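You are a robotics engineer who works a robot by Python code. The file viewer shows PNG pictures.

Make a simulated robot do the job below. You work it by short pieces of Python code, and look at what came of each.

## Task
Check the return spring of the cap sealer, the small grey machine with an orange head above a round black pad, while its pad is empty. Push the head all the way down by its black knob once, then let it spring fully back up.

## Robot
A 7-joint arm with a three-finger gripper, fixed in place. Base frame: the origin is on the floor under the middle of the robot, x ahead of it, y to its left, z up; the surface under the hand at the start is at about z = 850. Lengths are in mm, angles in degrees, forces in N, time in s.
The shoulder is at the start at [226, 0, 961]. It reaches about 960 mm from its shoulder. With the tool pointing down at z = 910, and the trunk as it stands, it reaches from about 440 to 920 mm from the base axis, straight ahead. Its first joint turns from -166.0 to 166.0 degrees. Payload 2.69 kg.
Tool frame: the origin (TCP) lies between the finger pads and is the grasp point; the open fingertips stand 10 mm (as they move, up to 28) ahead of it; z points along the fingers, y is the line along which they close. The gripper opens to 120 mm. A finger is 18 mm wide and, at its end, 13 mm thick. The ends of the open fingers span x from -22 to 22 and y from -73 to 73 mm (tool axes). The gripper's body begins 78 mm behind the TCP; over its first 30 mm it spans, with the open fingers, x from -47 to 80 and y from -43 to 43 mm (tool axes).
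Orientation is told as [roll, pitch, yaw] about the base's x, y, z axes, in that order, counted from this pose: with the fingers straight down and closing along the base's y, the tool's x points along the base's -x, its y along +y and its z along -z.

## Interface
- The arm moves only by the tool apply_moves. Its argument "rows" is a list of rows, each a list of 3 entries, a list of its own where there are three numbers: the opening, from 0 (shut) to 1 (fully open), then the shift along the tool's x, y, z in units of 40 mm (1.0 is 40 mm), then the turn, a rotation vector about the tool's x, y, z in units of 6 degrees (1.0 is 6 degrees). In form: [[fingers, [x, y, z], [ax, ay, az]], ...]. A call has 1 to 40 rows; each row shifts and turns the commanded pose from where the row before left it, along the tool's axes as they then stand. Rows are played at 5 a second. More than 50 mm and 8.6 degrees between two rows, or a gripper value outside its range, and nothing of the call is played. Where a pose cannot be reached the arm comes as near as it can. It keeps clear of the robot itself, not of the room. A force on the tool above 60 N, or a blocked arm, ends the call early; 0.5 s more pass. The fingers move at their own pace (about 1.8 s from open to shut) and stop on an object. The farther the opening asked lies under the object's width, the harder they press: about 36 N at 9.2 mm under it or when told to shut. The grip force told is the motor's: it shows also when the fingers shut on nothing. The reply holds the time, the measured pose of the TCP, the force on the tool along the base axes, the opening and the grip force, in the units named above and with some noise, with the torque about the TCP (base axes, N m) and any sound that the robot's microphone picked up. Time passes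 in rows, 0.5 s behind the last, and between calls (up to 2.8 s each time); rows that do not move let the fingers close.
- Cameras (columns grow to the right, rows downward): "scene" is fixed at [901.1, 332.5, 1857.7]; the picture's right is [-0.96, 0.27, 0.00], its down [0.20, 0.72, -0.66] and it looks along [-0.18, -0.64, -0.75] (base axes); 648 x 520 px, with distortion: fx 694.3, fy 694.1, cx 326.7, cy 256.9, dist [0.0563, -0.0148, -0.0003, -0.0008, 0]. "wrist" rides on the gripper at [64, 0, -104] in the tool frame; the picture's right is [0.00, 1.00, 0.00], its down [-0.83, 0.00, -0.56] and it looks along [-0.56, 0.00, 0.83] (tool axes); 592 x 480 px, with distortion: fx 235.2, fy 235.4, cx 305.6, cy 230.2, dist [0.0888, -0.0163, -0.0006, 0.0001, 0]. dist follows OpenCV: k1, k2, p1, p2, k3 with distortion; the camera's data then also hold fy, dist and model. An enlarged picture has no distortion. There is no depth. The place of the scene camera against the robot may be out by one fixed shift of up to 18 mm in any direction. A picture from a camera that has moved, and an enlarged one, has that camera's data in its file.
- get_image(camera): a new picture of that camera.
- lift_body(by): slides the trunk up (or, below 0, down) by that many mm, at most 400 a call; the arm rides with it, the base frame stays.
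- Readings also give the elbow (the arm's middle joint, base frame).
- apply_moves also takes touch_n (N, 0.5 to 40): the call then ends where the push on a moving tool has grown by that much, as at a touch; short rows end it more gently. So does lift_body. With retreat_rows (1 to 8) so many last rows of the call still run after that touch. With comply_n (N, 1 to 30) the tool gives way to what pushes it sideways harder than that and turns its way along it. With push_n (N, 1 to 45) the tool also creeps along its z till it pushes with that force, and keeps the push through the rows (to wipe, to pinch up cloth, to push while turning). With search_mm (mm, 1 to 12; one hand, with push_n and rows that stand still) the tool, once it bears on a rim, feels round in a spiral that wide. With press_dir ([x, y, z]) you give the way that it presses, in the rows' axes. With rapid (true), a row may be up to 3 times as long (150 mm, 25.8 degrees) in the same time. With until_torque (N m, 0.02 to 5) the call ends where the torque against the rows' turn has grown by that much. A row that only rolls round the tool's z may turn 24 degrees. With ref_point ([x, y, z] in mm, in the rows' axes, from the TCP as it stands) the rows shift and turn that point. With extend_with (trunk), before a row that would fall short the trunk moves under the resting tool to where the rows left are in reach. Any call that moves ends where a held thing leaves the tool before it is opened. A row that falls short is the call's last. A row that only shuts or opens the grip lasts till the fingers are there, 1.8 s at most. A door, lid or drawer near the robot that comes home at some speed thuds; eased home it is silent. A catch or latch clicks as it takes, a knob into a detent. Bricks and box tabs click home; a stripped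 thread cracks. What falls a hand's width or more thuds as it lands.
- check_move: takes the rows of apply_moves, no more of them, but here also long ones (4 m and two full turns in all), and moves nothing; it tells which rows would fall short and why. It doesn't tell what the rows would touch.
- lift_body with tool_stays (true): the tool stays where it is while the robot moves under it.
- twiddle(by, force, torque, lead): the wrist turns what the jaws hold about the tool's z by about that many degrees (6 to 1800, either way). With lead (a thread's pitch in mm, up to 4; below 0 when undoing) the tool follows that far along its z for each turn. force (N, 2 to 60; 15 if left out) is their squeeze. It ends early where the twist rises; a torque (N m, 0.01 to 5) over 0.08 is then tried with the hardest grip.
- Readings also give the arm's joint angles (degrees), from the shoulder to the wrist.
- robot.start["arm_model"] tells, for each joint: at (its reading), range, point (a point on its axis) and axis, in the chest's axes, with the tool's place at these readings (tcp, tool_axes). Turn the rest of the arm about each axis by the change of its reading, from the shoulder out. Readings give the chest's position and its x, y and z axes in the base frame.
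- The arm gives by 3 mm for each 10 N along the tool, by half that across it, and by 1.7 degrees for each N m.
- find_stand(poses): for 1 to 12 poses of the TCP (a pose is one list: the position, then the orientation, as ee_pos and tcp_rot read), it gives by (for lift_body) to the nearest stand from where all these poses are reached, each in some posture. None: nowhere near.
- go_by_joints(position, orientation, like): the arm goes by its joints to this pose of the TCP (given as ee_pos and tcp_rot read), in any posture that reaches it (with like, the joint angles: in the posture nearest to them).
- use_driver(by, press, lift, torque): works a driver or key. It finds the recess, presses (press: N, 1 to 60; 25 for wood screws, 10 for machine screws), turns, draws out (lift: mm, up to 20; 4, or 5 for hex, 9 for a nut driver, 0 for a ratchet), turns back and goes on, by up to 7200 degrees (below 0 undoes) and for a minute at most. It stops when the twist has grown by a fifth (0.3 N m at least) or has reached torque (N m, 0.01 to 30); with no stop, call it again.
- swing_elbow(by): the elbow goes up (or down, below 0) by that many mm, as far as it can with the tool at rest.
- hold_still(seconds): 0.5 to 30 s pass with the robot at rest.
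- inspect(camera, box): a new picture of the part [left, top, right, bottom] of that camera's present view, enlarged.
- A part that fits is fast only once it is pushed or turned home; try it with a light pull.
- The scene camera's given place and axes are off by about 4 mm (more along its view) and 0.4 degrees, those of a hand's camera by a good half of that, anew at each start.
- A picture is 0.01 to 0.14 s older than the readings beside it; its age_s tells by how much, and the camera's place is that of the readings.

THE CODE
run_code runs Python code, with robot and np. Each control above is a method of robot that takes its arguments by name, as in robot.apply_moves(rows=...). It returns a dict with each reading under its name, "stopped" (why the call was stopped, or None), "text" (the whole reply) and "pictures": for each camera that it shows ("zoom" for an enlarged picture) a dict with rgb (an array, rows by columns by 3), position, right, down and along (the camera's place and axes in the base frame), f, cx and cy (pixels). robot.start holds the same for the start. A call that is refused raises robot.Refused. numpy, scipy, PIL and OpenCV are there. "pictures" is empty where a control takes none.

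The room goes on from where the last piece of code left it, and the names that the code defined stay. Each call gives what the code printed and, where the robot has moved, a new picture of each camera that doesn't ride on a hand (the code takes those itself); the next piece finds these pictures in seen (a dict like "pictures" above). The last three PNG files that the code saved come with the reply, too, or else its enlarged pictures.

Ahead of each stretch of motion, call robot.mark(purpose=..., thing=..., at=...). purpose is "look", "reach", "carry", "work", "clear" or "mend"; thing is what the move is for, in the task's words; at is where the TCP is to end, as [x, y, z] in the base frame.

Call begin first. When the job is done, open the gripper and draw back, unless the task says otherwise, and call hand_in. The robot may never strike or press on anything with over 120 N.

Request:
begin()

```text
The code runs in /workdir/runs/start0.
t: 0.0
ee_pos: [624.7, -54.4, 1101.6]
tcp_rot: [0.1, 0.0, 0.0]
wrist_force: [0.1, -0.9, -0.5]
torque: [-0.01, 0.03, -0.03]
width: 120.0
grasp_force: 0.1
joint angles: [-49.6, 121.6, 58.5, 92.0, 53.4, 115.2, 120.0]
elbow: [440.7, 207.6, 1165.7]
trunk travel left (down, up): [-538.0, 75.0]
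chest position: [125.7, 0.3, 961.5]
chest axes: [[1.0, 0.0, 0.0], [0.0, 1.0, 0.0], [0.0, 0.0, 1.0]]
at 0 s; pictures: scene
```

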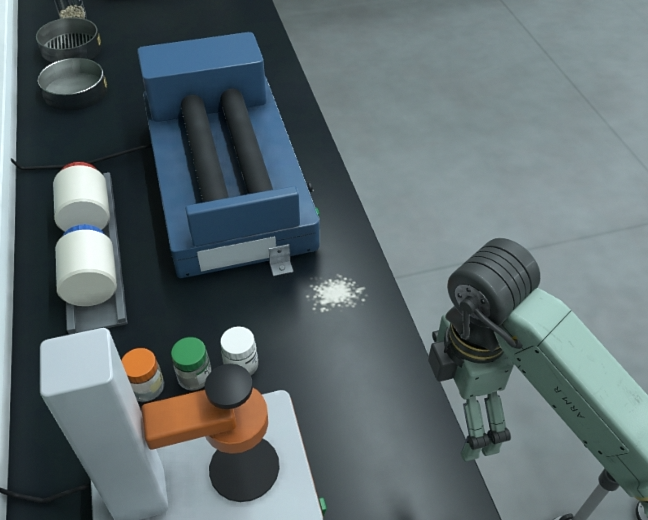

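```python
from PIL import Image
print({k:v for k,v in robot.start.items() if k not in('pictures',)})
s=robot.get_image(camera="scene"); w=robot.get_image(camera="wrist")
for n,r in(('scene',s),('wrist',w)):
    p=r['pictures'][n]; print({k:v for k,v in p.items() if k!='rgb'})
S0=s['pictures']['scene'];W0=w['pictures']['wrist']
Image.fromarray(W0['rgb']).resize((1184,960),Image.LANCZOS).save('w0.png')
z=robot.inspect(camera="scene",box=[20,290,350,520]); Z0=z['pictures']['zoom']
print({k:v for k,v in Z0.items() if k!='rgb'},Z0['rgb'].shape)
Image.fromarray(Z0['rgb']).save('z0.png')
```

```text
{'stopped': None, 'text': 't: 0.0\nee_pos: [624.7, -54.4, 1101.6]\ntcp_rot: [0.1, 0.0, 0.0]\nwrist_force: [0.1, -0.9, -0.5]\ntorque: [-0.01, 0.03, -0.03]\nwidth: 120.0\ngrasp_force: 0.1\njoint angles: [-49.6, 121.6, 58.5, 92.0, 53.4, 115.2, 120.0]\nelbow: [440.7, 207.6, 1165.7]\ntrunk travel left (down, up): [-538.0, 75.0]\nchest position: [125.7, 0.3, 961.5]\nchest axes: [[1.0, 0.0, 0.0], [0.0, 1.0, 0.0], [0.0, 0.0, 1.0]]', 't': 0.0, 'ee_pos': [624.7, -54.4, 1101.6], 'tcp_rot': [0.1, 0.0, 0.0], 'wrist_force': [0.1, -0.9, -0.5], 'torque': [-0.01, 0.03, -0.03], 'width': 120.0, 'grasp_force': 0.1, 'joint angles': [-49.6, 121.6, 58.5, 92.0, 53.4, 115.2, 120.0], 'elbow': [440.7, 207.6, 1165.7], 'trunk travel left (down, up)': [-538.0, 75.0], 'chest position': [125.7, 0.3, 961.5], 'chest axes': [[1.0, 0.0, 0.0], [0.0, 1.0, 0.0], [0.0, 0.0, 1.0]], 'arm_model': {'at': [-49.65, 121.62, 58.54, 92.04, 53.39, 115.16, 120.04], 'range': [[-164.0, 164.0], [-66.0, 124.0], [-147.0, 147.0], [2.0, 147.0], [-164.0, 164.0], [-115.0, 115.0], [-172.0, 172.0]], 'point': [[100.0, 0.0, 100.0], [100.0, 0.0, 0.0], [159.5, 70.1, 56.6], [315.2, 206.8, 204.4], [387.4, 138.4, 272.5], [498.3, -53.3, 376.6], [498.3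, -53.4, 306.6]], 'axis': [[0.0, 0.0, -1.0], [0.7621, -0.6475, 0.0], [0.5514, 0.6489, 0.5243], [0.6873, 0.003, -0.7264], [0.453, -0.7834, 0.4254], [0.8657, 0.5006, 0.0001], [0.0003, -0.0002, -1.0]], 'slides': [False, False, False, False, False, False, False], 'tcp': [498.4, -53.4, 141.2], 'tool_axes': [[-1.0, -0.0001, -0.0003], [-0.0001, 1.0, -0.0002], [0.0003, -0.0002, -1.0]]}}
{'position': array([ 901.1,  332.5, 1857.7]), 'right': array([-0.9641,  0.2657,  0.    ]), 'down': array([ 0.1992,  0.7228, -0.6617]), 'along': array([-0.1758, -0.638 , -0.7497]), 'f': 694.3, 'cx': 326.7, 'cy': 256.9, 'fy': 694.1, 'dist': array([ 0.0563, -0.0148, -0.0003, -0.0008,  0.    ]), 'model': 'radial', 'age_s': 0.099}
{'position': array([ 561. ,  -53.2, 1204.5]), 'right': array([-4.6e-03,  1.0e+00, -4.0e-04]), 'down': array([0.8306, 0.0041, 0.5569]), 'along': array([ 0.5569,  0.0022, -0.8306]), 'f': 235.2, 'cx': 305.6, 'cy': 230.2, 'fy': 235.4, 'dist': array([ 0.0888, -0.0163, -0.0006,  0.0001,  0.    ]), 'model': 'radial', 'age_s': 0.117}
{'position': array([ 901.1,  332.5, 1857.7]), 'right': array([-0.9641,  0.2657,  0.    ]), 'down': array([ 0.1992,  0.7228, -0.6617]), 'along': array([-0.1758, -0.638 , -0.7497]), 'f': 1378.0, 'cx': 601.7, 'cy': -2.0, 'age_s': 0.099} (520, 648, 3)
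at 0 s; pictures: w0.png, z0.png
```

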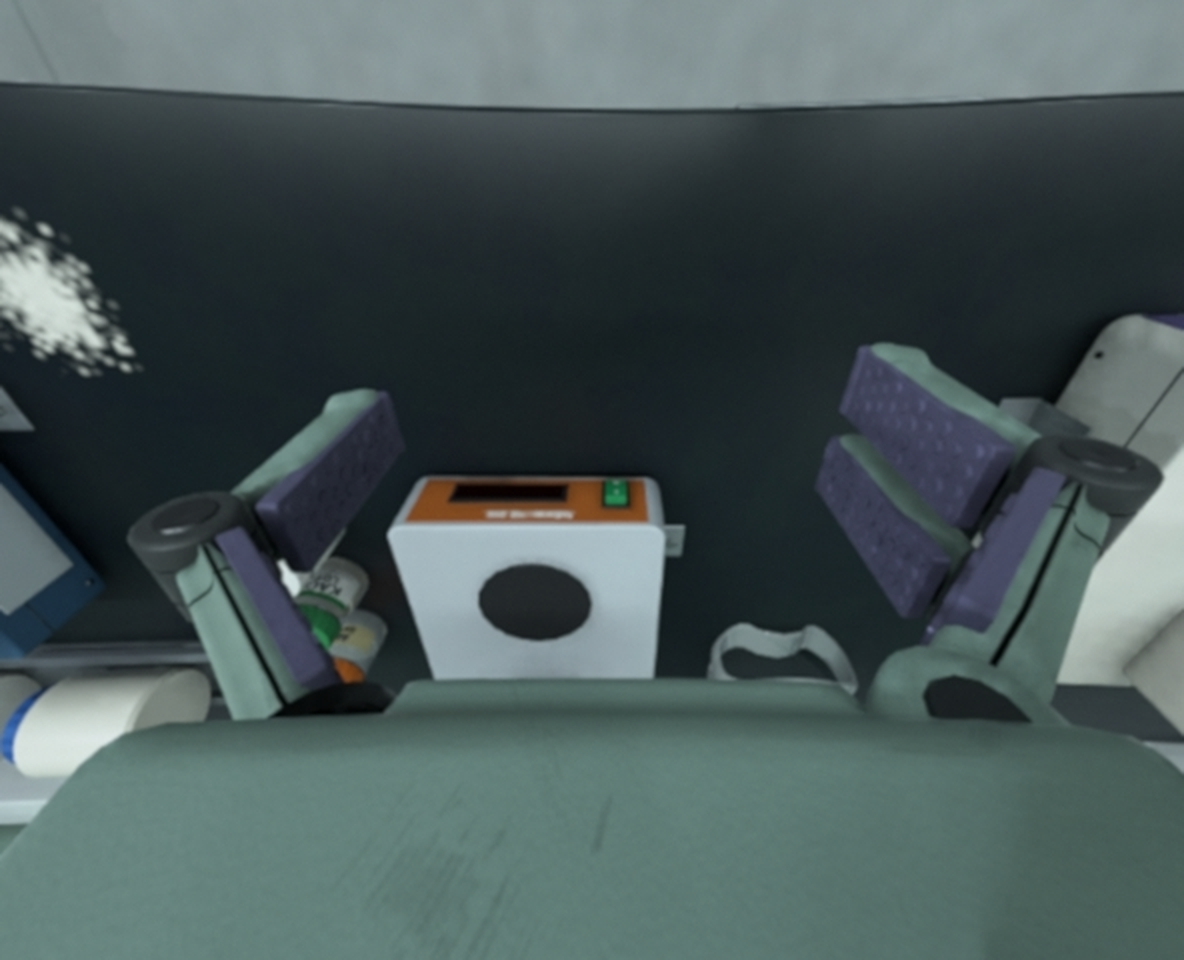

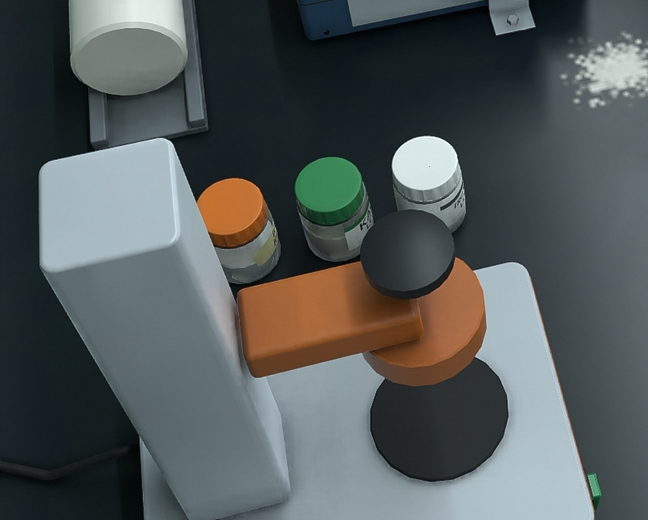

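```python
import cv2
def ray(P,u,v):
    if 'dist' in P:
        K=np.array([[P['f'],0,P['cx']],[0,P['fy'],P['cy']],[0,0,1]])
        x,y=cv2.undistortPoints(np.array([[[u,v]]],float),K,np.array(P['dist']))[0,0]
    else: x,y=(u-P['cx'])/P['f'],(v-P['cy'])/P['f']
    d=P['right']*x+P['down']*y+P['along']; return np.array(P['position']),d/np.linalg.norm(d)
def tri(*rs):
    A=sum(np.eye(3)-np.outer(d,d) for o,d in rs); b=sum((np.eye(3)-np.outer(d,d))@o for o,d in rs)
    p=np.linalg.solve(A,b); return p.round(1),[round(np.linalg.norm(np.cross(p-o,d)),1) for o,d in rs]
def atz(r,z): o,d=r; return (o+d*(z-o[2])/d[2]).round(1)
print('pad',tri(ray(W0,267.3,300.5),ray(Z0,439,417)))
print('switch',tri(ray(W0,307.5,246),ray(Z0,594,488)))
print('corner',tri(ray(W0,196,264),ray(Z0,522,265)))
for z in range(1000,1160,20): print(z,atz(ray(Z0,407.5,250),z), atz(ray(Z0,107,204),z))
z1=robot.inspect(camera="scene",box=[180,350,300,446])['pictures']['zoom']; Z1=z1
Image.fromarray(z1['rgb']).save('z1.png')
z2=robot.inspect(camera="wrist",box=[170,220,360,370])['pictures']['zoom']; Z2=z2
Image.fromarray(z2['rgb']).save('z2.png')
z3=robot.inspect(camera="scene",box=[410,330,550,480])['pictures']['zoom']; Z3=z3
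Image.fromarray(z3['rgb']).save('z3.png')
```

```text
pad (array([ 900.5, -115.8,  920.4]), [np.float64(4.8), np.float64(4.8)])
switch (array([804. , -46.7, 887.7]), [np.float64(2.6), np.float64(2.6)])
corner (array([ 814. , -219.7,  921.2]), [np.float64(4.0), np.float64(4.0)])
1000 [ 897.7 -202.6 1000. ] [1103.3 -299.5 1000. ]
1020 [ 897.7 -190.2 1020. ] [1098.6 -284.8 1020. ]
1040 [ 897.8 -177.7 1040. ] [1093.9 -270.  1040. ]
1060 [ 897.9 -165.2 1060. ] [1089.2 -255.3 1060. ]
1080 [ 898.  -152.7 1080. ] [1084.5 -240.6 1080. ]
1100 [ 898.1 -140.3 1100. ] [1079.8 -225.8 1100. ]
1120 [ 898.1 -127.8 1120. ] [1075.  -211.1 1120. ]
1140 [ 898.2 -115.3 1140. ] [1070.3 -196.4 1140. ]
at 0 s; pictures: z1.png, z2.png, z3.png
```

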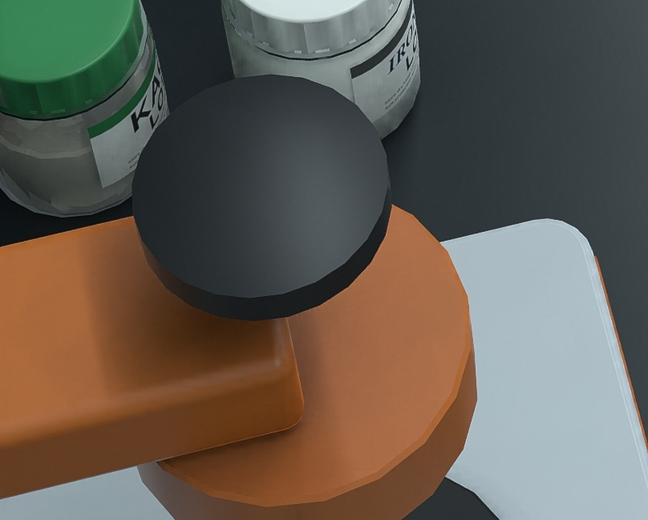

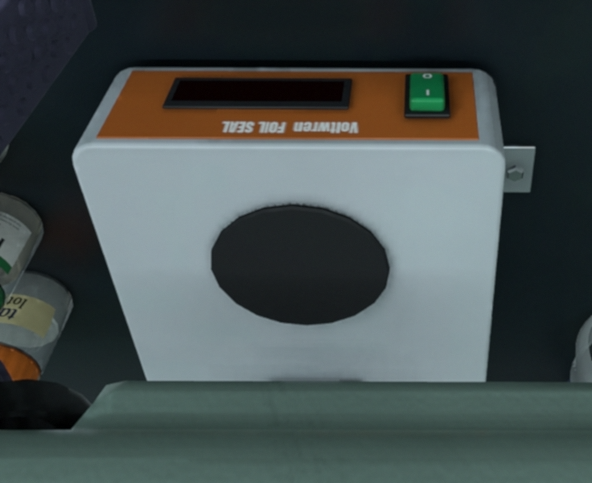

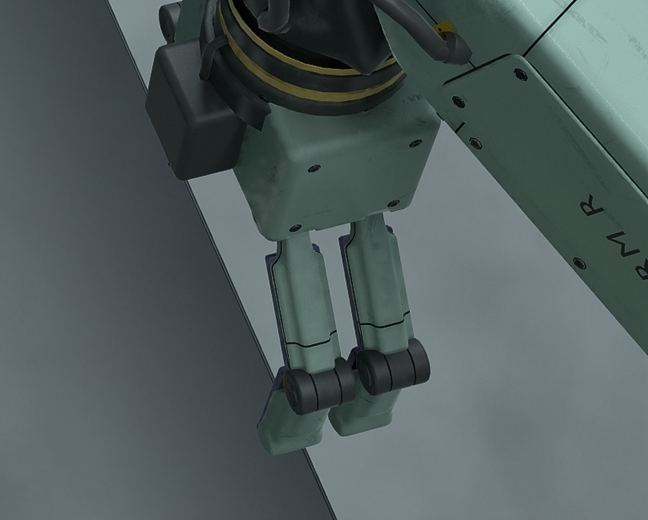

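```python
from scipy.spatial.transform import Rotation as Ro, Slerp
R0=np.diag([-1.,1,-1])
def Rm(e): return Ro.from_euler('xyz',e,degrees=True).as_matrix()@R0
def mkrows(p,R,poses):
    rows=[];p=np.array(p,float)
    for g,q,Q in poses:
        q=np.array(q,float)
        rows.append([float(g),(R.T@(q-p)/40).tolist(),(Ro.from_matrix(R.T@Q).as_rotvec(degrees=True)/6).tolist()]);p,R=q,Q
    return rows
st=robot.start
for th in (0,20,25,30,35,40):
    Q=Rm([0,-th,0])
    rows=mkrows(st['ee_pos'],Rm(st['tcp_rot']),[(0.6,[790,-105,1195],Q),(0,[900,-122,1195],Q),(0,[900,-122,1160],Q),(0,[900,-122,1100],Q),(0,[900,-122,1020],Q)])
    print(th,robot.check_move(rows=rows)['text'])
```

```text
0 would fall short: row 1, 2, 3, 4, 5 (row 1: joint 2, 6 at its end (1 is at the shoulder); short by 173.0 mm and 0.0 degrees; no clear posture reaches the last pose from here; it does with the tool turned by [0.0, -30.0, 0.0] degrees about the base axes; with extend_with the robot looks for a place from which the rows are in reach)
20 would fall short: row 1, 2, 3 (row 1: joint 2, 6 at its end (1 is at the shoulder); short by 87.0 mm and 8.0 degrees; another posture of the arm reaches the last pose; with extend_with the robot looks for a place from which the rows are in reach)
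25 would fall short: row 2 (row 2: joint 2 at its end (1 is at the shoulder); short by 21.0 mm and 0.0 degrees; another posture of the arm reaches the last pose; with extend_with the robot looks for a place from which the rows are in reach)
30 every row is in reach
35 every row is in reach
40 every row is in reach
at 0 s; pictures: scene
```

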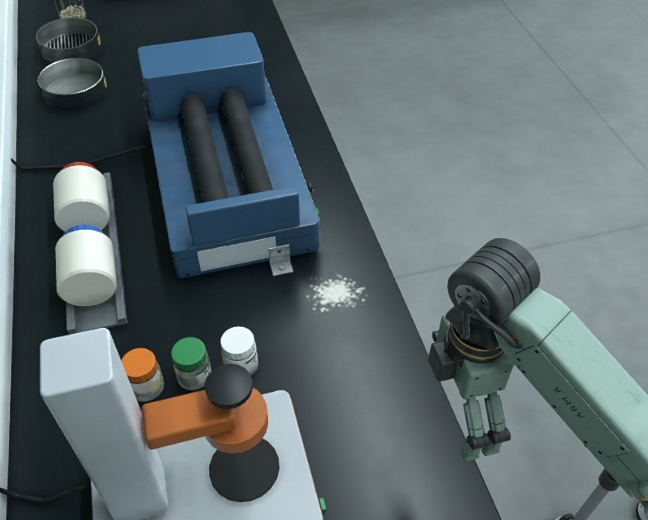

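```python
def line(p,R,g,q,Q,h,n,ease=True):
    p=np.array(p,float);q=np.array(q,float);sl=Slerp([0,1],Ro.from_matrix([R,Q]));out=[]
    for i in range(1,n+1):
        t=i/n; s=(0.5*t+0.5*(3*t*t-2*t**3)) if ease else t
        out.append((g+(h-g)*t,p+(q-p)*s,sl(min(s,1)).as_matrix()))
    return out
Q=Rm([0,-35,0]); P1=np.array([800,-110,1190.])
rows=mkrows(st['ee_pos'],Rm(st['tcp_rot']),line(st['ee_pos'],Rm(st['tcp_rot']),1,P1,Q,0.55,9))
c=robot.check_move(rows=rows)['text'];print(c)
if c.startswith('every'):
    robot.mark(purpose="reach",thing="black knob of the cap sealer",at=P1.tolist())
    r=robot.apply_moves(rows=rows);print(r['text'])
    W1=robot.get_image(camera="wrist")['pictures']['wrist']
    Image.fromarray(W1['rgb']).resize((1184,960),Image.LANCZOS).save('w1.png')
    ZW1=robot.inspect(camera="wrist",box=[200,110,400,290])['pictures']['zoom']
    Image.fromarray(ZW1['rgb']).resize((1184,960),Image.LANCZOS).save('zw1.png')
    print({k:v for k,v in ZW1.items() if k!='rgb'},ZW1['rgb'].shape)
```

```text
every row is in reach
t: 2.4
ee_pos: [798.7, -109.5, 1192.1]
tcp_rot: [0.0, -34.8, 0.1]
wrist_force: [0.3, 0.5, 1.0]
torque: [0.05, 0.0, 0.02]
width: 65.8
grasp_force: 0.0
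joint angles: [-31.3, 122.9, 60.2, 73.3, 91.6, 102.4, 132.6]
elbow: [493.0, 124.3, 1172.8]
joints allow a turn about the tool's z of: [40.0, -300.0]
trunk travel left (down, up): [-538.0, 75.0]
chest position: [125.6, 0.2, 961.8]
chest axes: [[1.0, 0.0, 0.0001], [0.0, 1.0, 0.0001], [-0.0001, -0.0001, 1.0]]
{'position': array([ 686.8, -110.7, 1242. ]), 'right': array([-0.002 ,  1.    , -0.0034]), 'down': array([0.3636, 0.0039, 0.9316]), 'along': array([ 9.316e-01,  5.000e-04, -3.636e-01]), 'f': 641.5, 'cx': 310.6, 'cy': 320.4, 'age_s': 0.092} (483, 592, 3)
at 2 s; pictures: scene, w1.png, zw1.png
```

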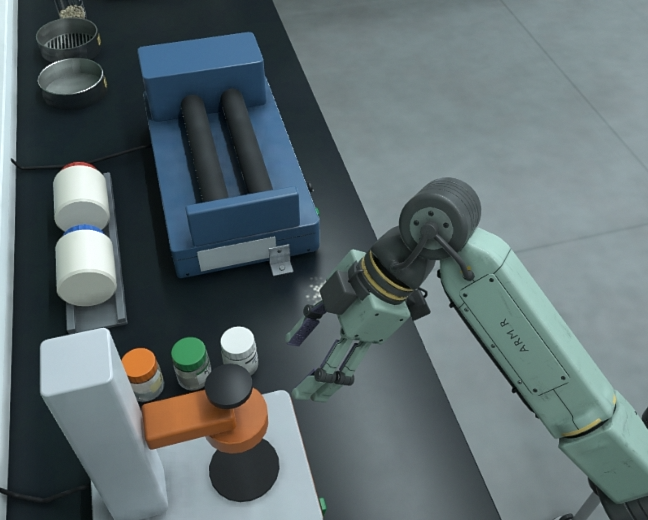

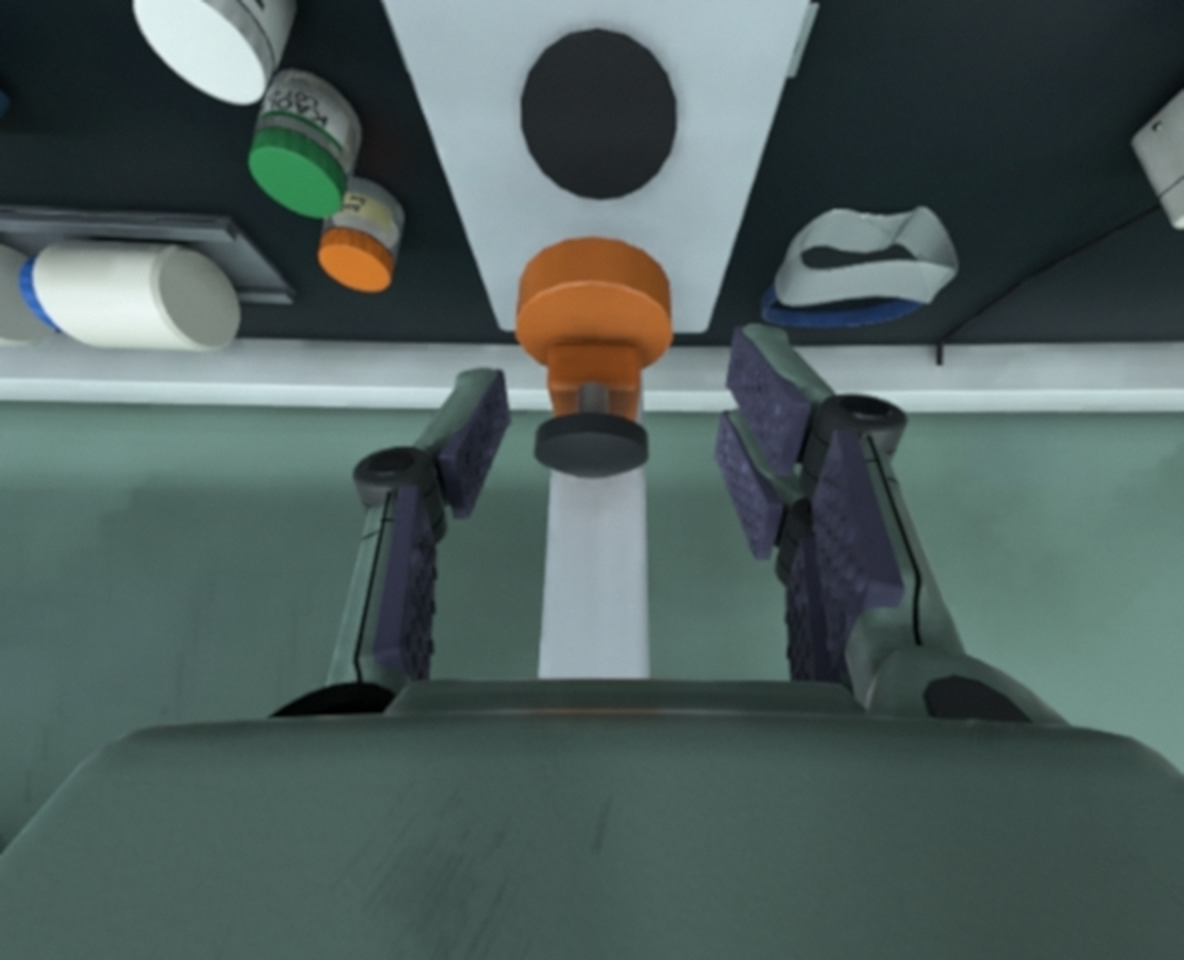

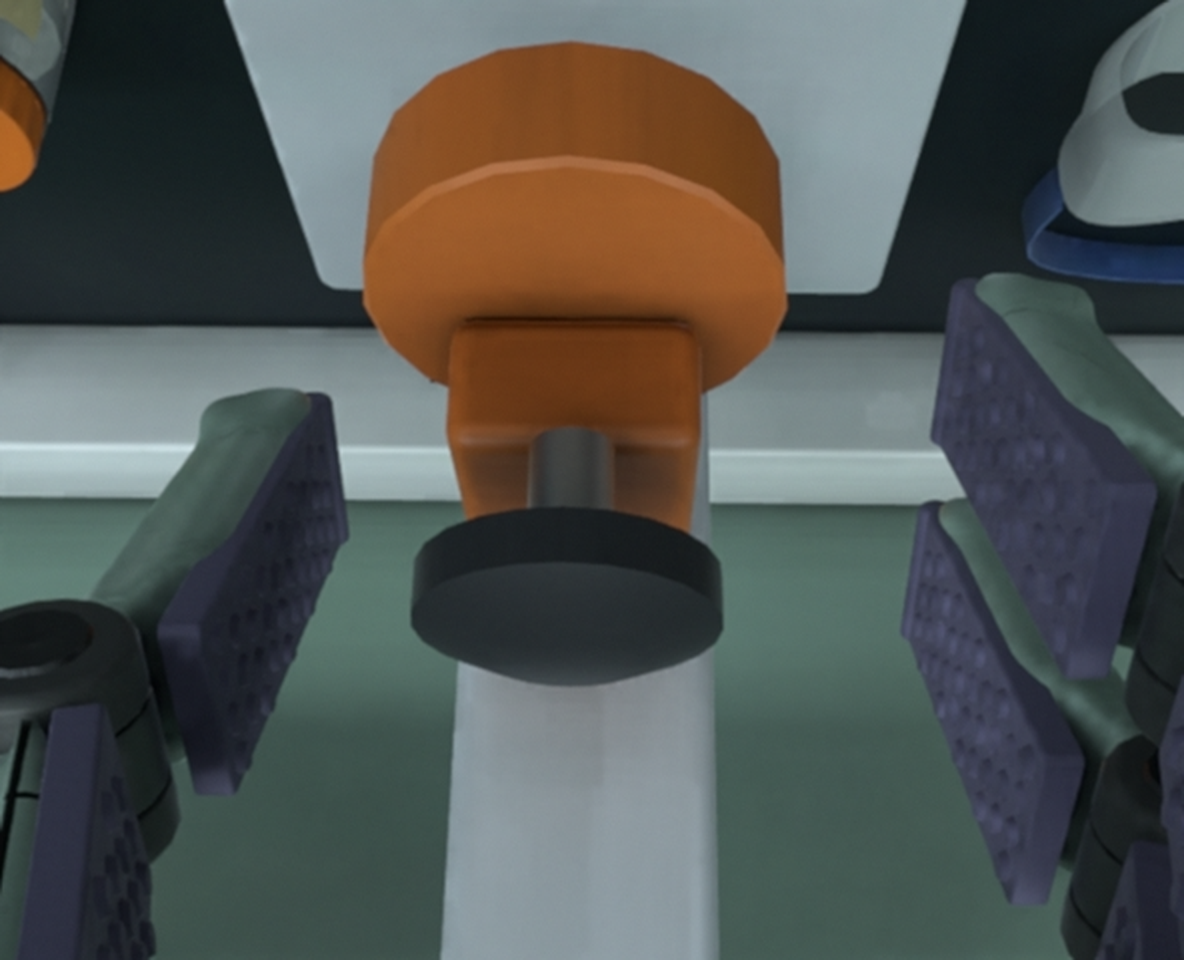

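```python
sy=483/960
print('pad wrist-wrist',tri(ray(W0,267.3,300.5),ray(W1,299.2,59)))
print('pad w1-scene',tri(ray(Z0,439,417),ray(W1,299.2,59)))
print('knob rim centre',tri(ray(Z1,261,186),ray(ZW1,567/2,613*sy)))
print('head top centre',tri(ray(Z1,298,350),ray(ZW1,575/2,292*sy)))
def atx(r,x): o,d=r; return (o+d*(x-o[0])/d[0]).round(1)
for x in (895,900,905,910):
    print(x,'rim',atx(ray(ZW1,567/2,613*sy),x),atx(ray(ZW1,412/2,613*sy),x),'top',atx(ray(ZW1,567/2,680*sy),x),'headL',atx(ray(ZW1,364/2,290*sy),x),'head front bottom',atx(ray(ZW1,575/2,42*sy),x-42),'top',atx(ray(ZW1,575/2,160*sy),x-42))
Z4=robot.inspect(camera="scene",box=[180,280,400,440])['pictures']['zoom']
```

```text
pad wrist-wrist (array([ 898.8, -119.6,  924.6]), [np.float64(0.0), np.float64(0.0)])
pad w1-scene (array([ 901.8, -116.7,  915.6]), [np.float64(4.0), np.float64(4.0)])
knob rim centre (array([ 899.4, -115.4, 1150.9]), [np.float64(6.0), np.float64(6.0)])
head top centre (array([ 899.5, -114.7, 1080.3]), [np.float64(6.6), np.float64(6.6)])
895 rim [ 895.  -120.1 1156.3] [ 895.  -147.3 1156.4] top [ 895.  -119.9 1168.8] headL [ 895.  -160.9 1088. ] head front bottom [ 853.  -118.8 1067.9] top [ 853.  -118.4 1093.3]
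900 rim [ 900.  -120.3 1154.2] [ 900.  -148.2 1154.3] top [ 900.  -120.1 1167. ] headL [ 900.  -162.1 1084.3] head front bottom [ 858.  -119.1 1062.7] top [ 858.  -118.7 1088.8]
905 rim [ 905.  -120.6 1152.1] [ 905.  -149.1 1152.3] top [ 905.  -120.3 1165.3] headL [ 905.  -163.4 1080.6] head front bottom [ 863.  -119.3 1057.5] top [ 863.  -118.9 1084.4]
910 rim [ 910.  -120.8 1150.1] [ 910.  -149.9 1150.2] top [ 910.  -120.5 1163.5] headL [ 910.  -164.6 1076.9] head front bottom [ 868.  -119.6 1052.2] top [ 868.  -119.1 1079.9]
at 2 s; pictures: 020_zoom.png
```

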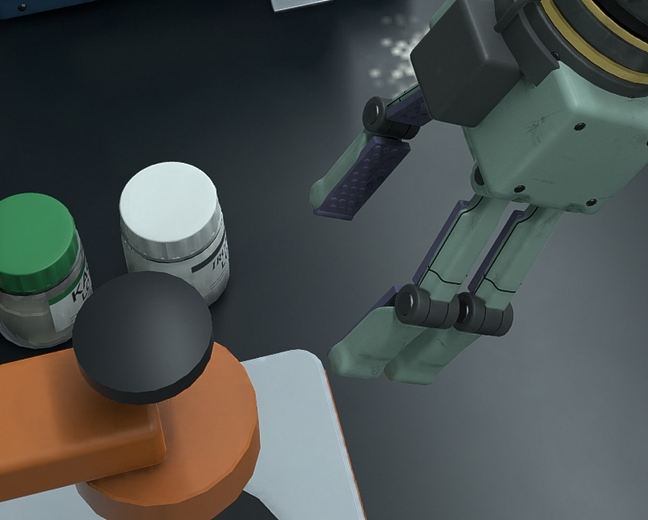

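```python
P2=np.array([901,-126,1216.])
n=7;poses=[]
C=np.array([840,-117,1224.])
for i in range(1,n+1):
    t=i/n;s=0.5*t+0.5*(3*t*t-2*t**3)
    poses.append((max(0,0.55*(1-i/5)),(1-s)**2*P1+2*s*(1-s)*C+s*s*P2,Q))
rows=mkrows(P1,Q,poses)
test=mkrows(P1,Q,poses+[(0,P2-[0,0,20*k],Q) for k in range(1,10)])
c=robot.check_move(rows=test)['text'];print(c)
if c.startswith('every'):
    robot.mark(purpose="reach",thing="black knob of the cap sealer",at=P2.tolist())
    r=robot.apply_moves(rows=rows);print(r['text'])
    W2=robot.get_image(camera="wrist")['pictures']['wrist']
    Image.fromarray(W2['rgb']).resize((1184,960),Image.LANCZOS).save('w2.png')
    Z5=robot.inspect(camera="scene",box=[140,290,360,466])['pictures']['zoom']
    Image.fromarray(Z5['rgb']).save('z5.png')
```

```text
every row is in reach
t: 4.5
ee_pos: [900.1, -126.2, 1216.6]
tcp_rot: [-0.3, -35.0, -0.1]
wrist_force: [0.3, -1.0, -0.9]
torque: [0.01, 0.05, 0.02]
width: 0.1
grasp_force: 26.1
joint angles: [-4.8, 123.9, 65.2, 30.4, 109.4, 100.0, 155.6]
elbow: [518.0, -7.0, 1176.1]
joints allow a turn about the tool's z of: [10.0, -330.0]
trunk travel left (down, up): [-538.0, 75.0]
chest position: [125.7, 0.2, 961.5]
chest axes: [[1.0, 0.0, 0.0], [0.0, 1.0, 0.0002], [0.0, -0.0002, 1.0]]
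at 4 s; pictures: scene, w2.png, z5.png
```

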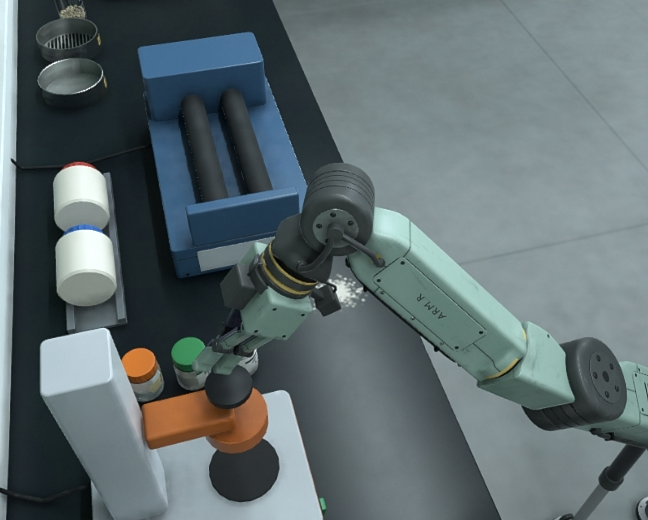

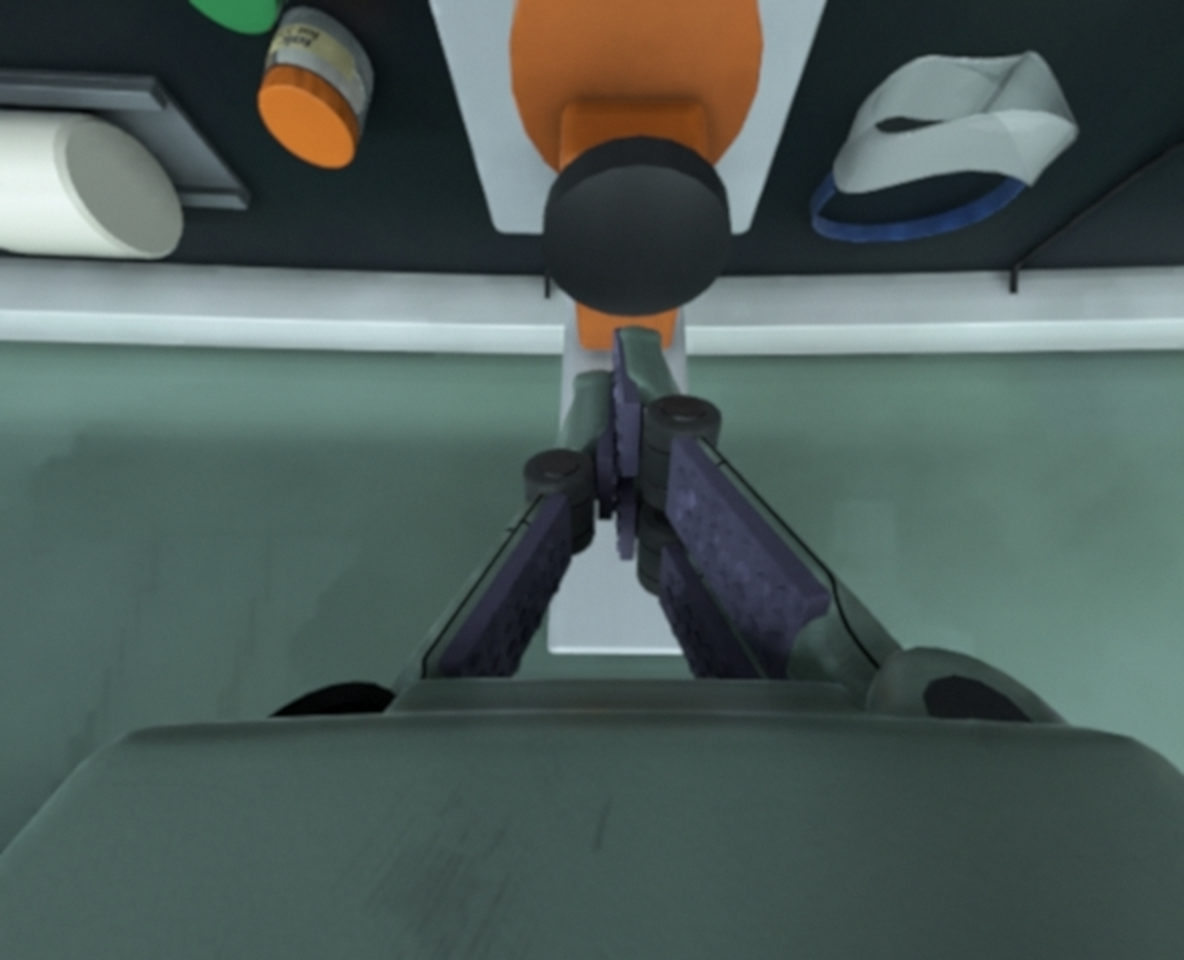

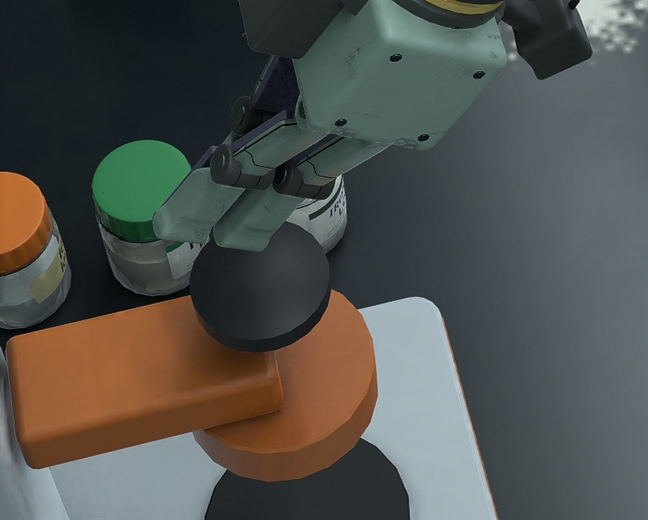

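```python
print('knob',tri(ray(ZW1,567/2,613*sy),ray(W2,638/2,243/2)))
print('tip corner',tri(ray(Z5,262,250),ray(W2,658/2,331/2)))
def vert(dzs,g=0): return [[g,(Q.T@np.array([0,0,d])/40).tolist(),[0,0,0]] for d in dzs]
robot.mark(purpose="work",thing="black knob of the cap sealer: push the head all the way down",at=[901,-126,1058])
r=robot.apply_moves(rows=vert([-5]*12),touch_n=22);print(r['text'])
def look(tag):
    W=robot.get_image(camera="wrist")['pictures']['wrist']
    Image.fromarray(W['rgb']).resize((1184,960),Image.LANCZOS).save(f'w{tag}.png')
    Z=robot.inspect(camera="scene",box=[110,328,350,520])['pictures']['zoom']
    Image.fromarray(Z['rgb']).save(f'z{tag}.png');return W,Z
W6,Z6=look(6)
```

```text
knob (array([ 897.8, -119.5, 1155.3]), [np.float64(0.8), np.float64(0.8)])
tip corner (array([ 898.2, -108.5, 1181. ]), [np.float64(6.1), np.float64(6.1)])
t: 7.3
ee_pos: [900.4, -126.2, 1158.5]
tcp_rot: [-0.4, -35.2, 0.0]
wrist_force: [2.8, -2.0, 5.1]
torque: [-0.06, -0.04, 0.0]
width: 0.1
grasp_force: 26.1
joint angles: [-16.1, 116.0, 62.7, 53.0, 107.1, 99.0, 144.2]
elbow: [536.7, 55.9, 1133.1]
joints allow a turn about the tool's z of: [30.0, -330.0]
trunk travel left (down, up): [-538.0, 75.0]
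chest position: [125.5, 0.2, 961.5]
chest axes: [[1.0, 0.0, 0.0002], [0.0, 1.0, 0.0001], [-0.0002, -0.0001, 1.0]]
at 7 s; pictures: scene, w6.png, z6.png
```

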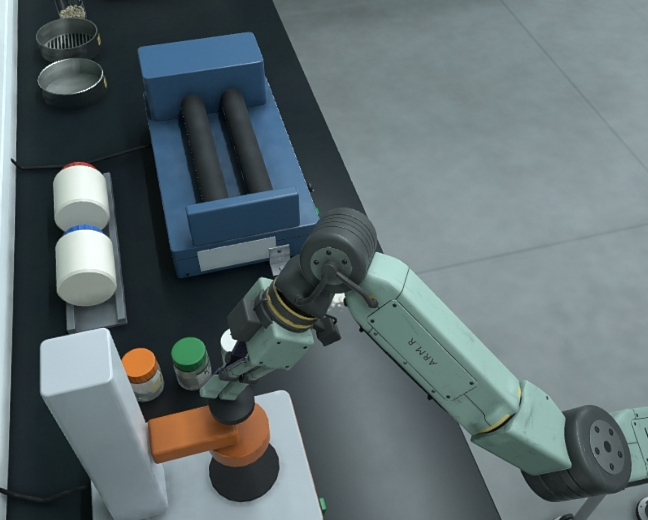

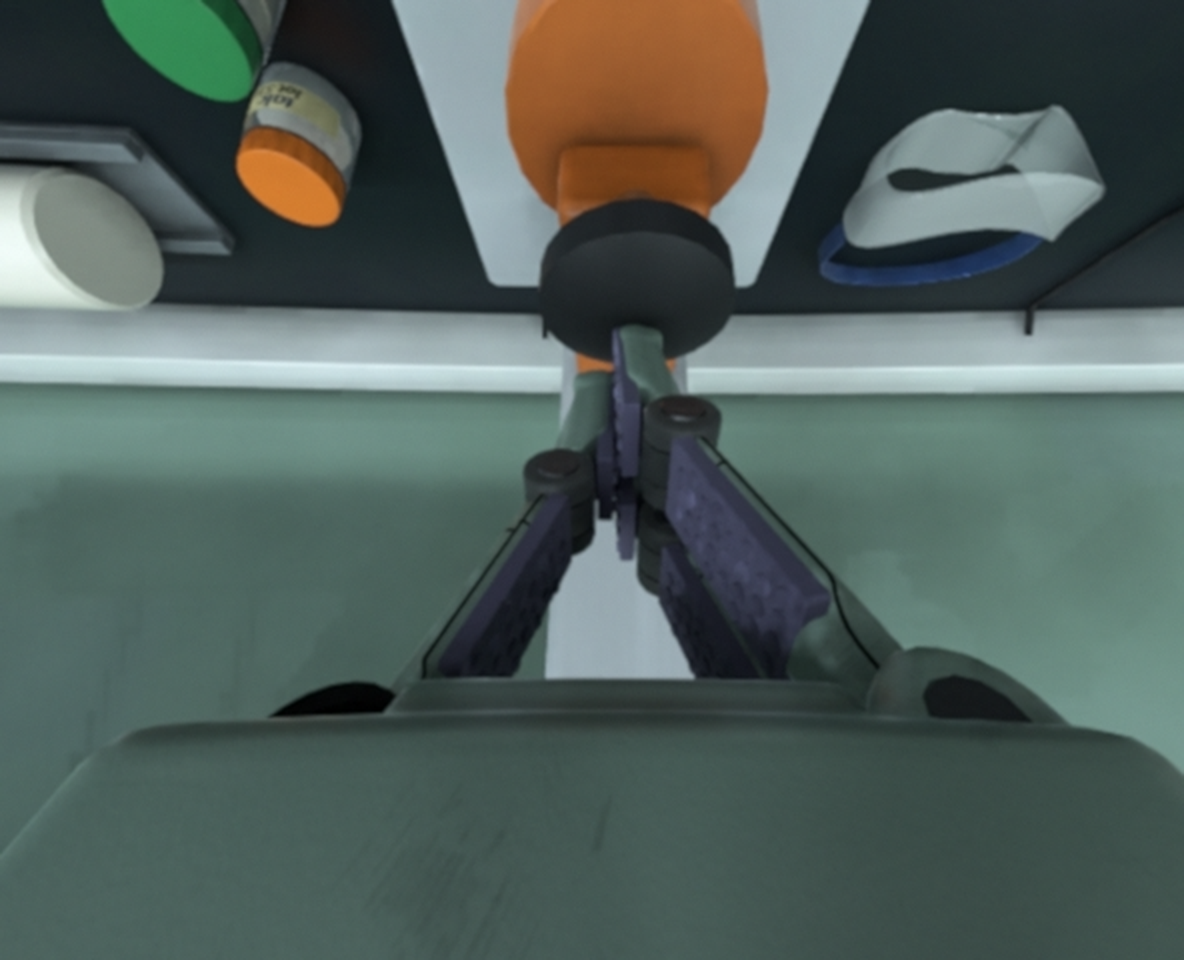

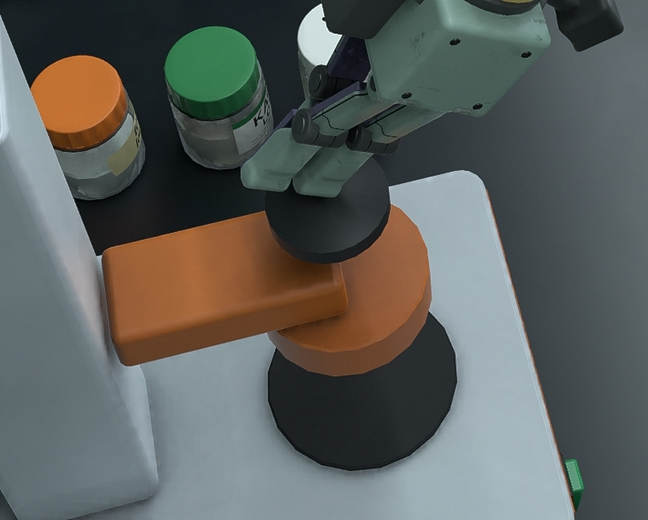

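```python
r=robot.apply_moves(rows=vert([-4]*28),touch_n=14);print(r['text'])
W7,Z7=look(7)
```

```text
t: 9.5
ee_pos: [899.7, -125.8, 1141.1]
tcp_rot: [-0.7, -35.9, 0.2]
wrist_force: [0.8, -1.5, 7.0]
torque: [-0.04, -0.04, -0.02]
width: 0.1
grasp_force: 26.0
joint angles: [-18.3, 113.4, 61.8, 58.4, 108.1, 98.3, 141.6]
elbow: [543.2, 73.7, 1119.5]
joints allow a turn about the tool's z of: [30.0, -320.0]
trunk travel left (down, up): [-538.0, 75.0]
chest position: [124.6, 1.0, 959.7]
chest axes: [[1.0, 0.0, 0.0006], [0.0, 1.0, 0.0], [-0.0006, 0.0, 1.0]]
stopped in row 9: the force on the tool changed by as much as was asked; the commanded pose now lies on the row's line, as far along as the tool got
at 10 s; pictures: scene, w7.png, z7.png
```

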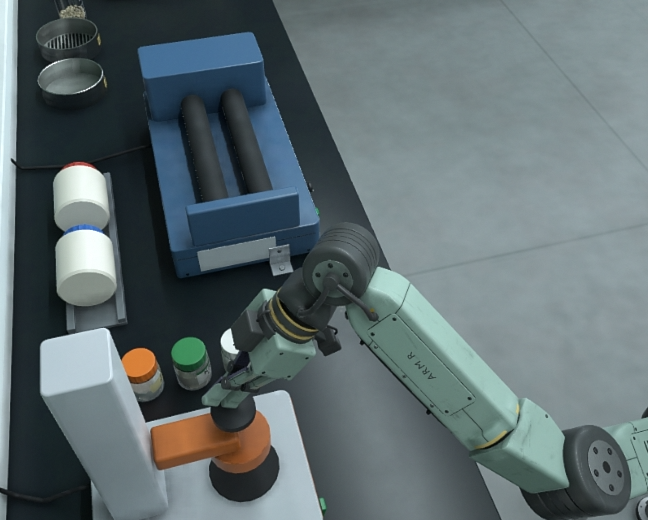

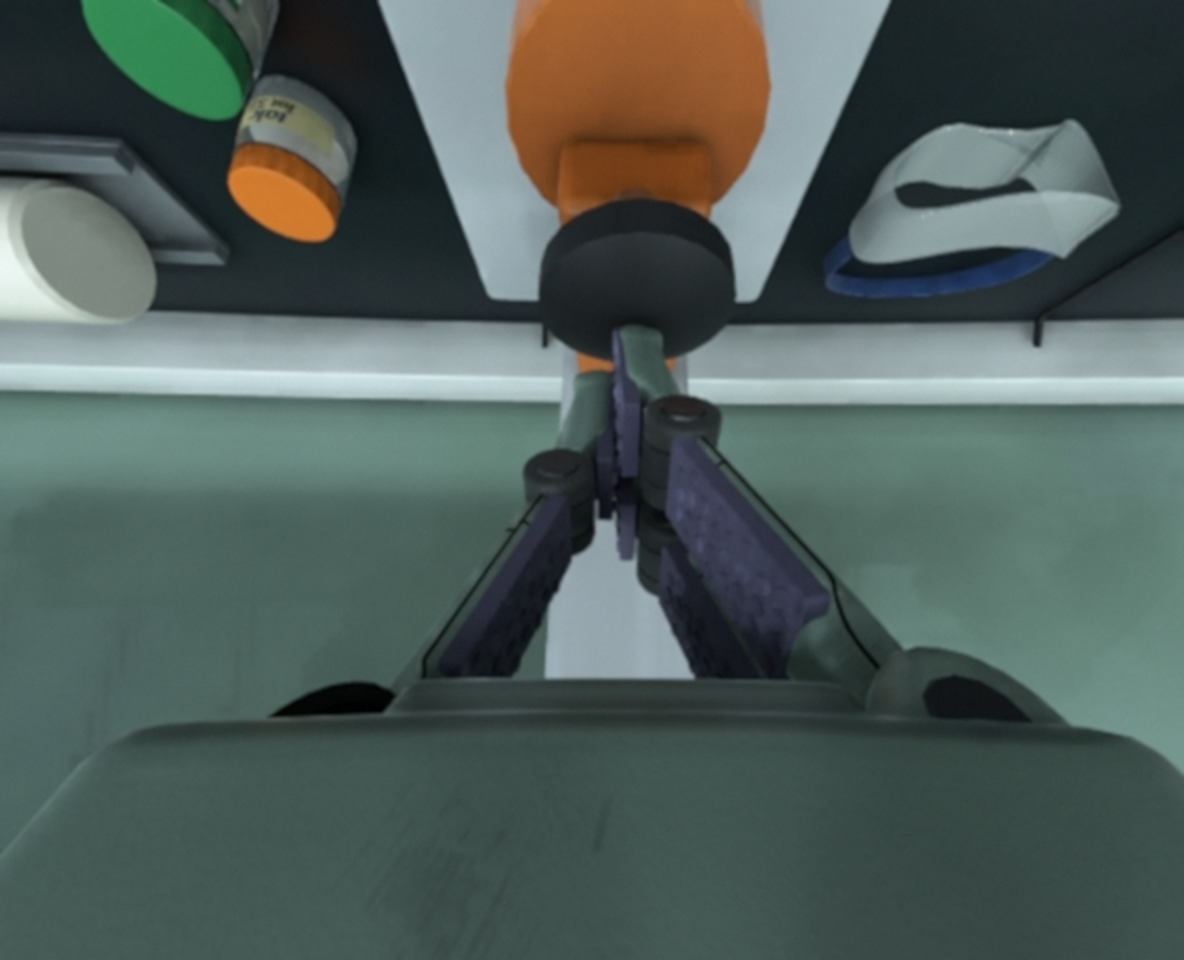

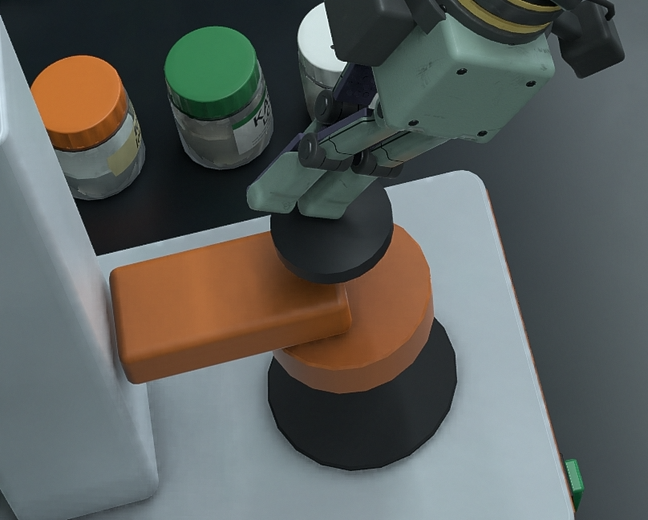

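```python
robot.mark(purpose="work",thing="black knob of the cap sealer: press the head home on its stop",at=[900,-126,1140])
r=robot.apply_moves(rows=vert([-2,-2,-1.5,0,0]));print(r['text'])
W8,Z8=look(8)
def shift(A,B,box):
    l,t,rr,b=box
    a=cv2.cvtColor(A['rgb'],cv2.COLOR_RGB2GRAY);bb=cv2.cvtColor(B['rgb'],cv2.COLOR_RGB2GRAY)
    m=cv2.matchTemplate(B['rgb'],A['rgb'][t:b,l:rr],cv2.TM_CCOEFF_NORMED);_,v,_,loc=cv2.minMaxLoc(m);return loc[0]-l,loc[1]-t,round(v,3)
print('head shift px',shift(Z7,Z8,(270,290,430,400)))
```

```text
t: 10.6
ee_pos: [899.5, -125.7, 1138.0]
tcp_rot: [-0.6, -35.5, 0.0]
wrist_force: [2.8, -0.6, 13.8]
mean force: [2.78, -1.34, 13.56]
torque: [-0.04, -0.03, -0.01]
width: 0.1
grasp_force: 26.4
joint angles: [-18.2, 113.2, 62.0, 58.3, 108.0, 98.4, 141.7]
elbow: [543.5, 70.4, 1118.3]
joints allow a turn about the tool's z of: [30.0, -320.0]
trunk travel left (down, up): [-538.0, 75.0]
chest position: [124.3, 1.0, 960.0]
chest axes: [[1.0, 0.0, 0.0011], [0.0, 1.0, -0.0001], [-0.0011, 0.0001, 1.0]]
head shift px (0, 2, 0.991)
at 11 s; pictures: scene, w8.png, z8.png
```

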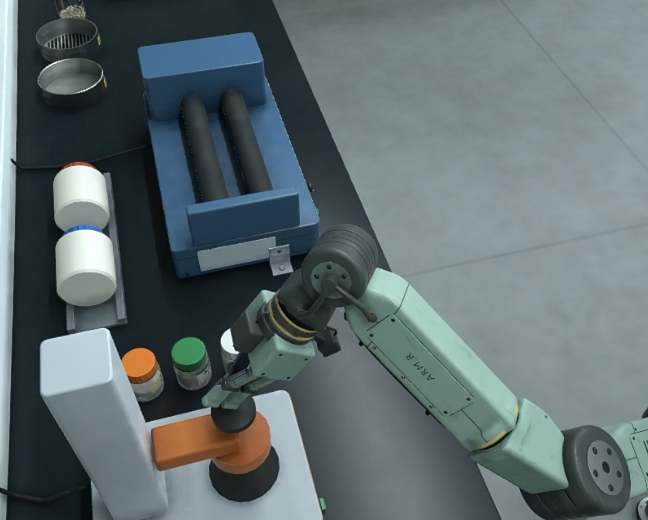

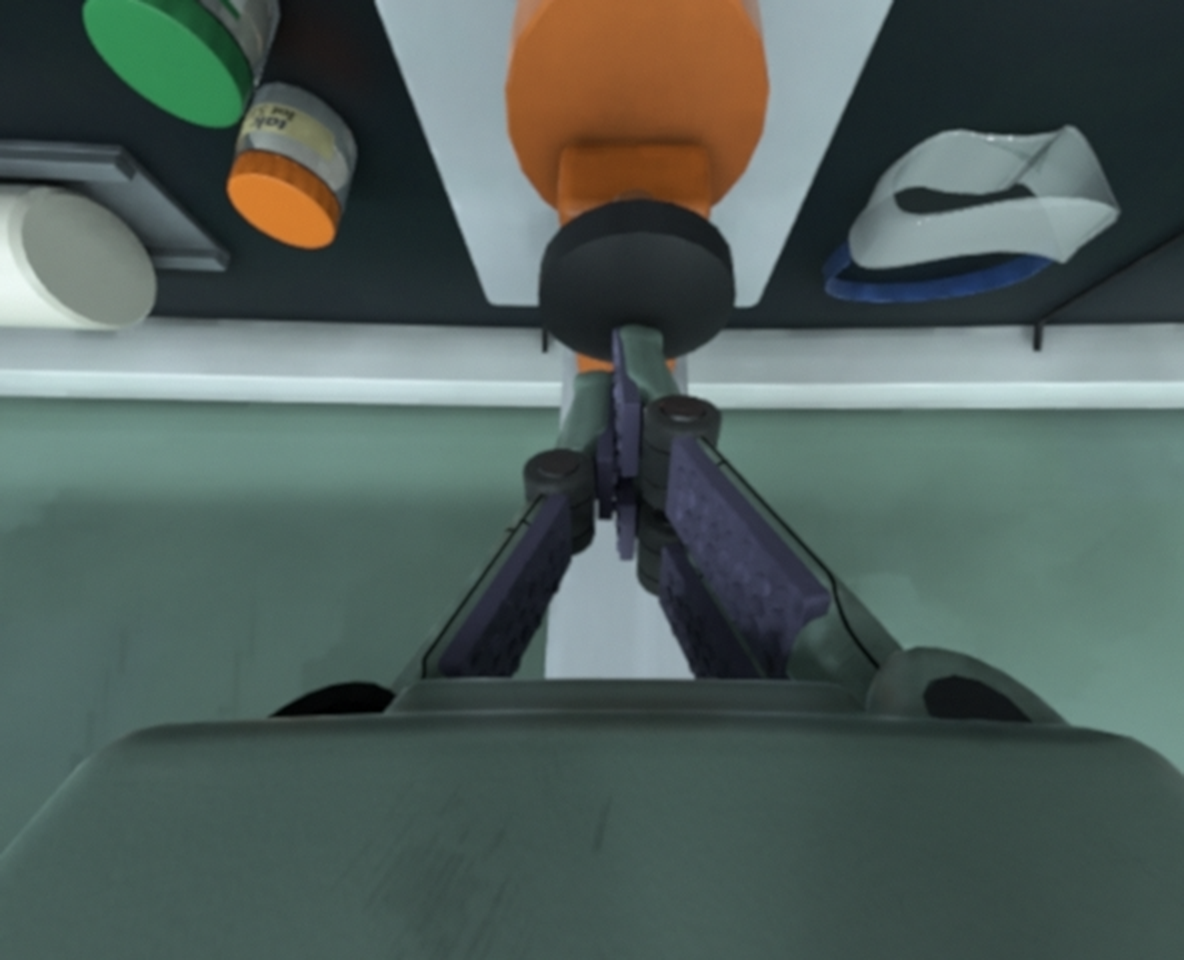

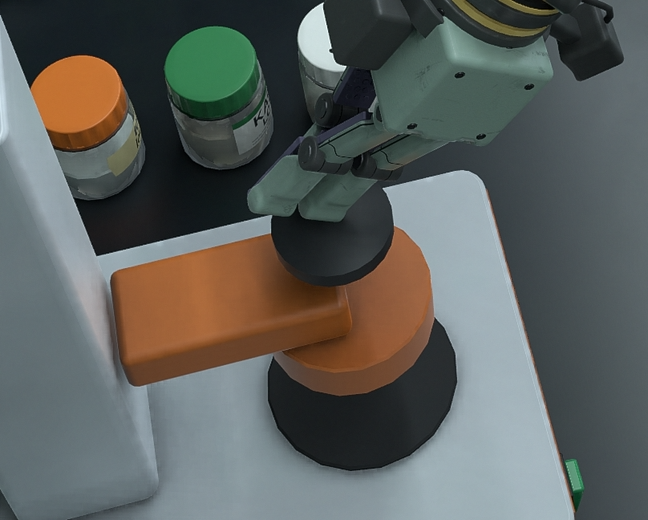

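```python
robot.mark(purpose="work",thing="black knob of the cap sealer: press the head home on its stop",at=[900,-126,1138])
r=robot.apply_moves(rows=vert([-2,-2]));print(r['text'])
W9,Z9=look(9)
def sub(A,B,box):
    l,t,rr,b=box
    m=cv2.matchTemplate(B['rgb'],A['rgb'][t:b,l:rr],cv2.TM_CCOEFF_NORMED);_,v,_,(x,y)=cv2.minMaxLoc(m)
    f=lambda a,b,c:0.5*(a-c)/(a-2*b+c)
    return round(x-l+f(*m[y,x-1:x+2]),2),round(y-t+f(*m[y-1:y+2,x]),2),round(v,3)
print('head shift px',sub(Z7,Z8,(270,290,430,400)),sub(Z8,Z9,(105,255,260,390)),sub(Z8,Z9,(270,240,430,400)))
```

```text
t: 11.3
ee_pos: [899.2, -125.7, 1137.9]
tcp_rot: [-0.6, -35.9, 0.1]
wrist_force: [7.7, -1.9, 21.8]
torque: [0.01, -0.19, 0.03]
width: 0.1
grasp_force: 26.2
joint angles: [-18.6, 113.0, 62.0, 59.0, 108.1, 98.1, 141.3]
elbow: [545.2, 76.0, 1116.3]
joints allow a turn about the tool's z of: [30.0, -320.0]
trunk travel left (down, up): [-538.0, 75.0]
chest position: [125.4, 0.4, 961.2]
chest axes: [[1.0, 0.0, 0.0015], [0.0, 1.0, -0.0002], [-0.0015, 0.0002, 1.0]]
head shift px (np.float32(0.29), np.float32(2.2), 0.991) (np.float32(-0.0), np.float32(0.01), 0.999) (np.float32(0.0), np.float32(0.0), 0.999)
at 11 s; pictures: scene, w9.png, z9.png
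```

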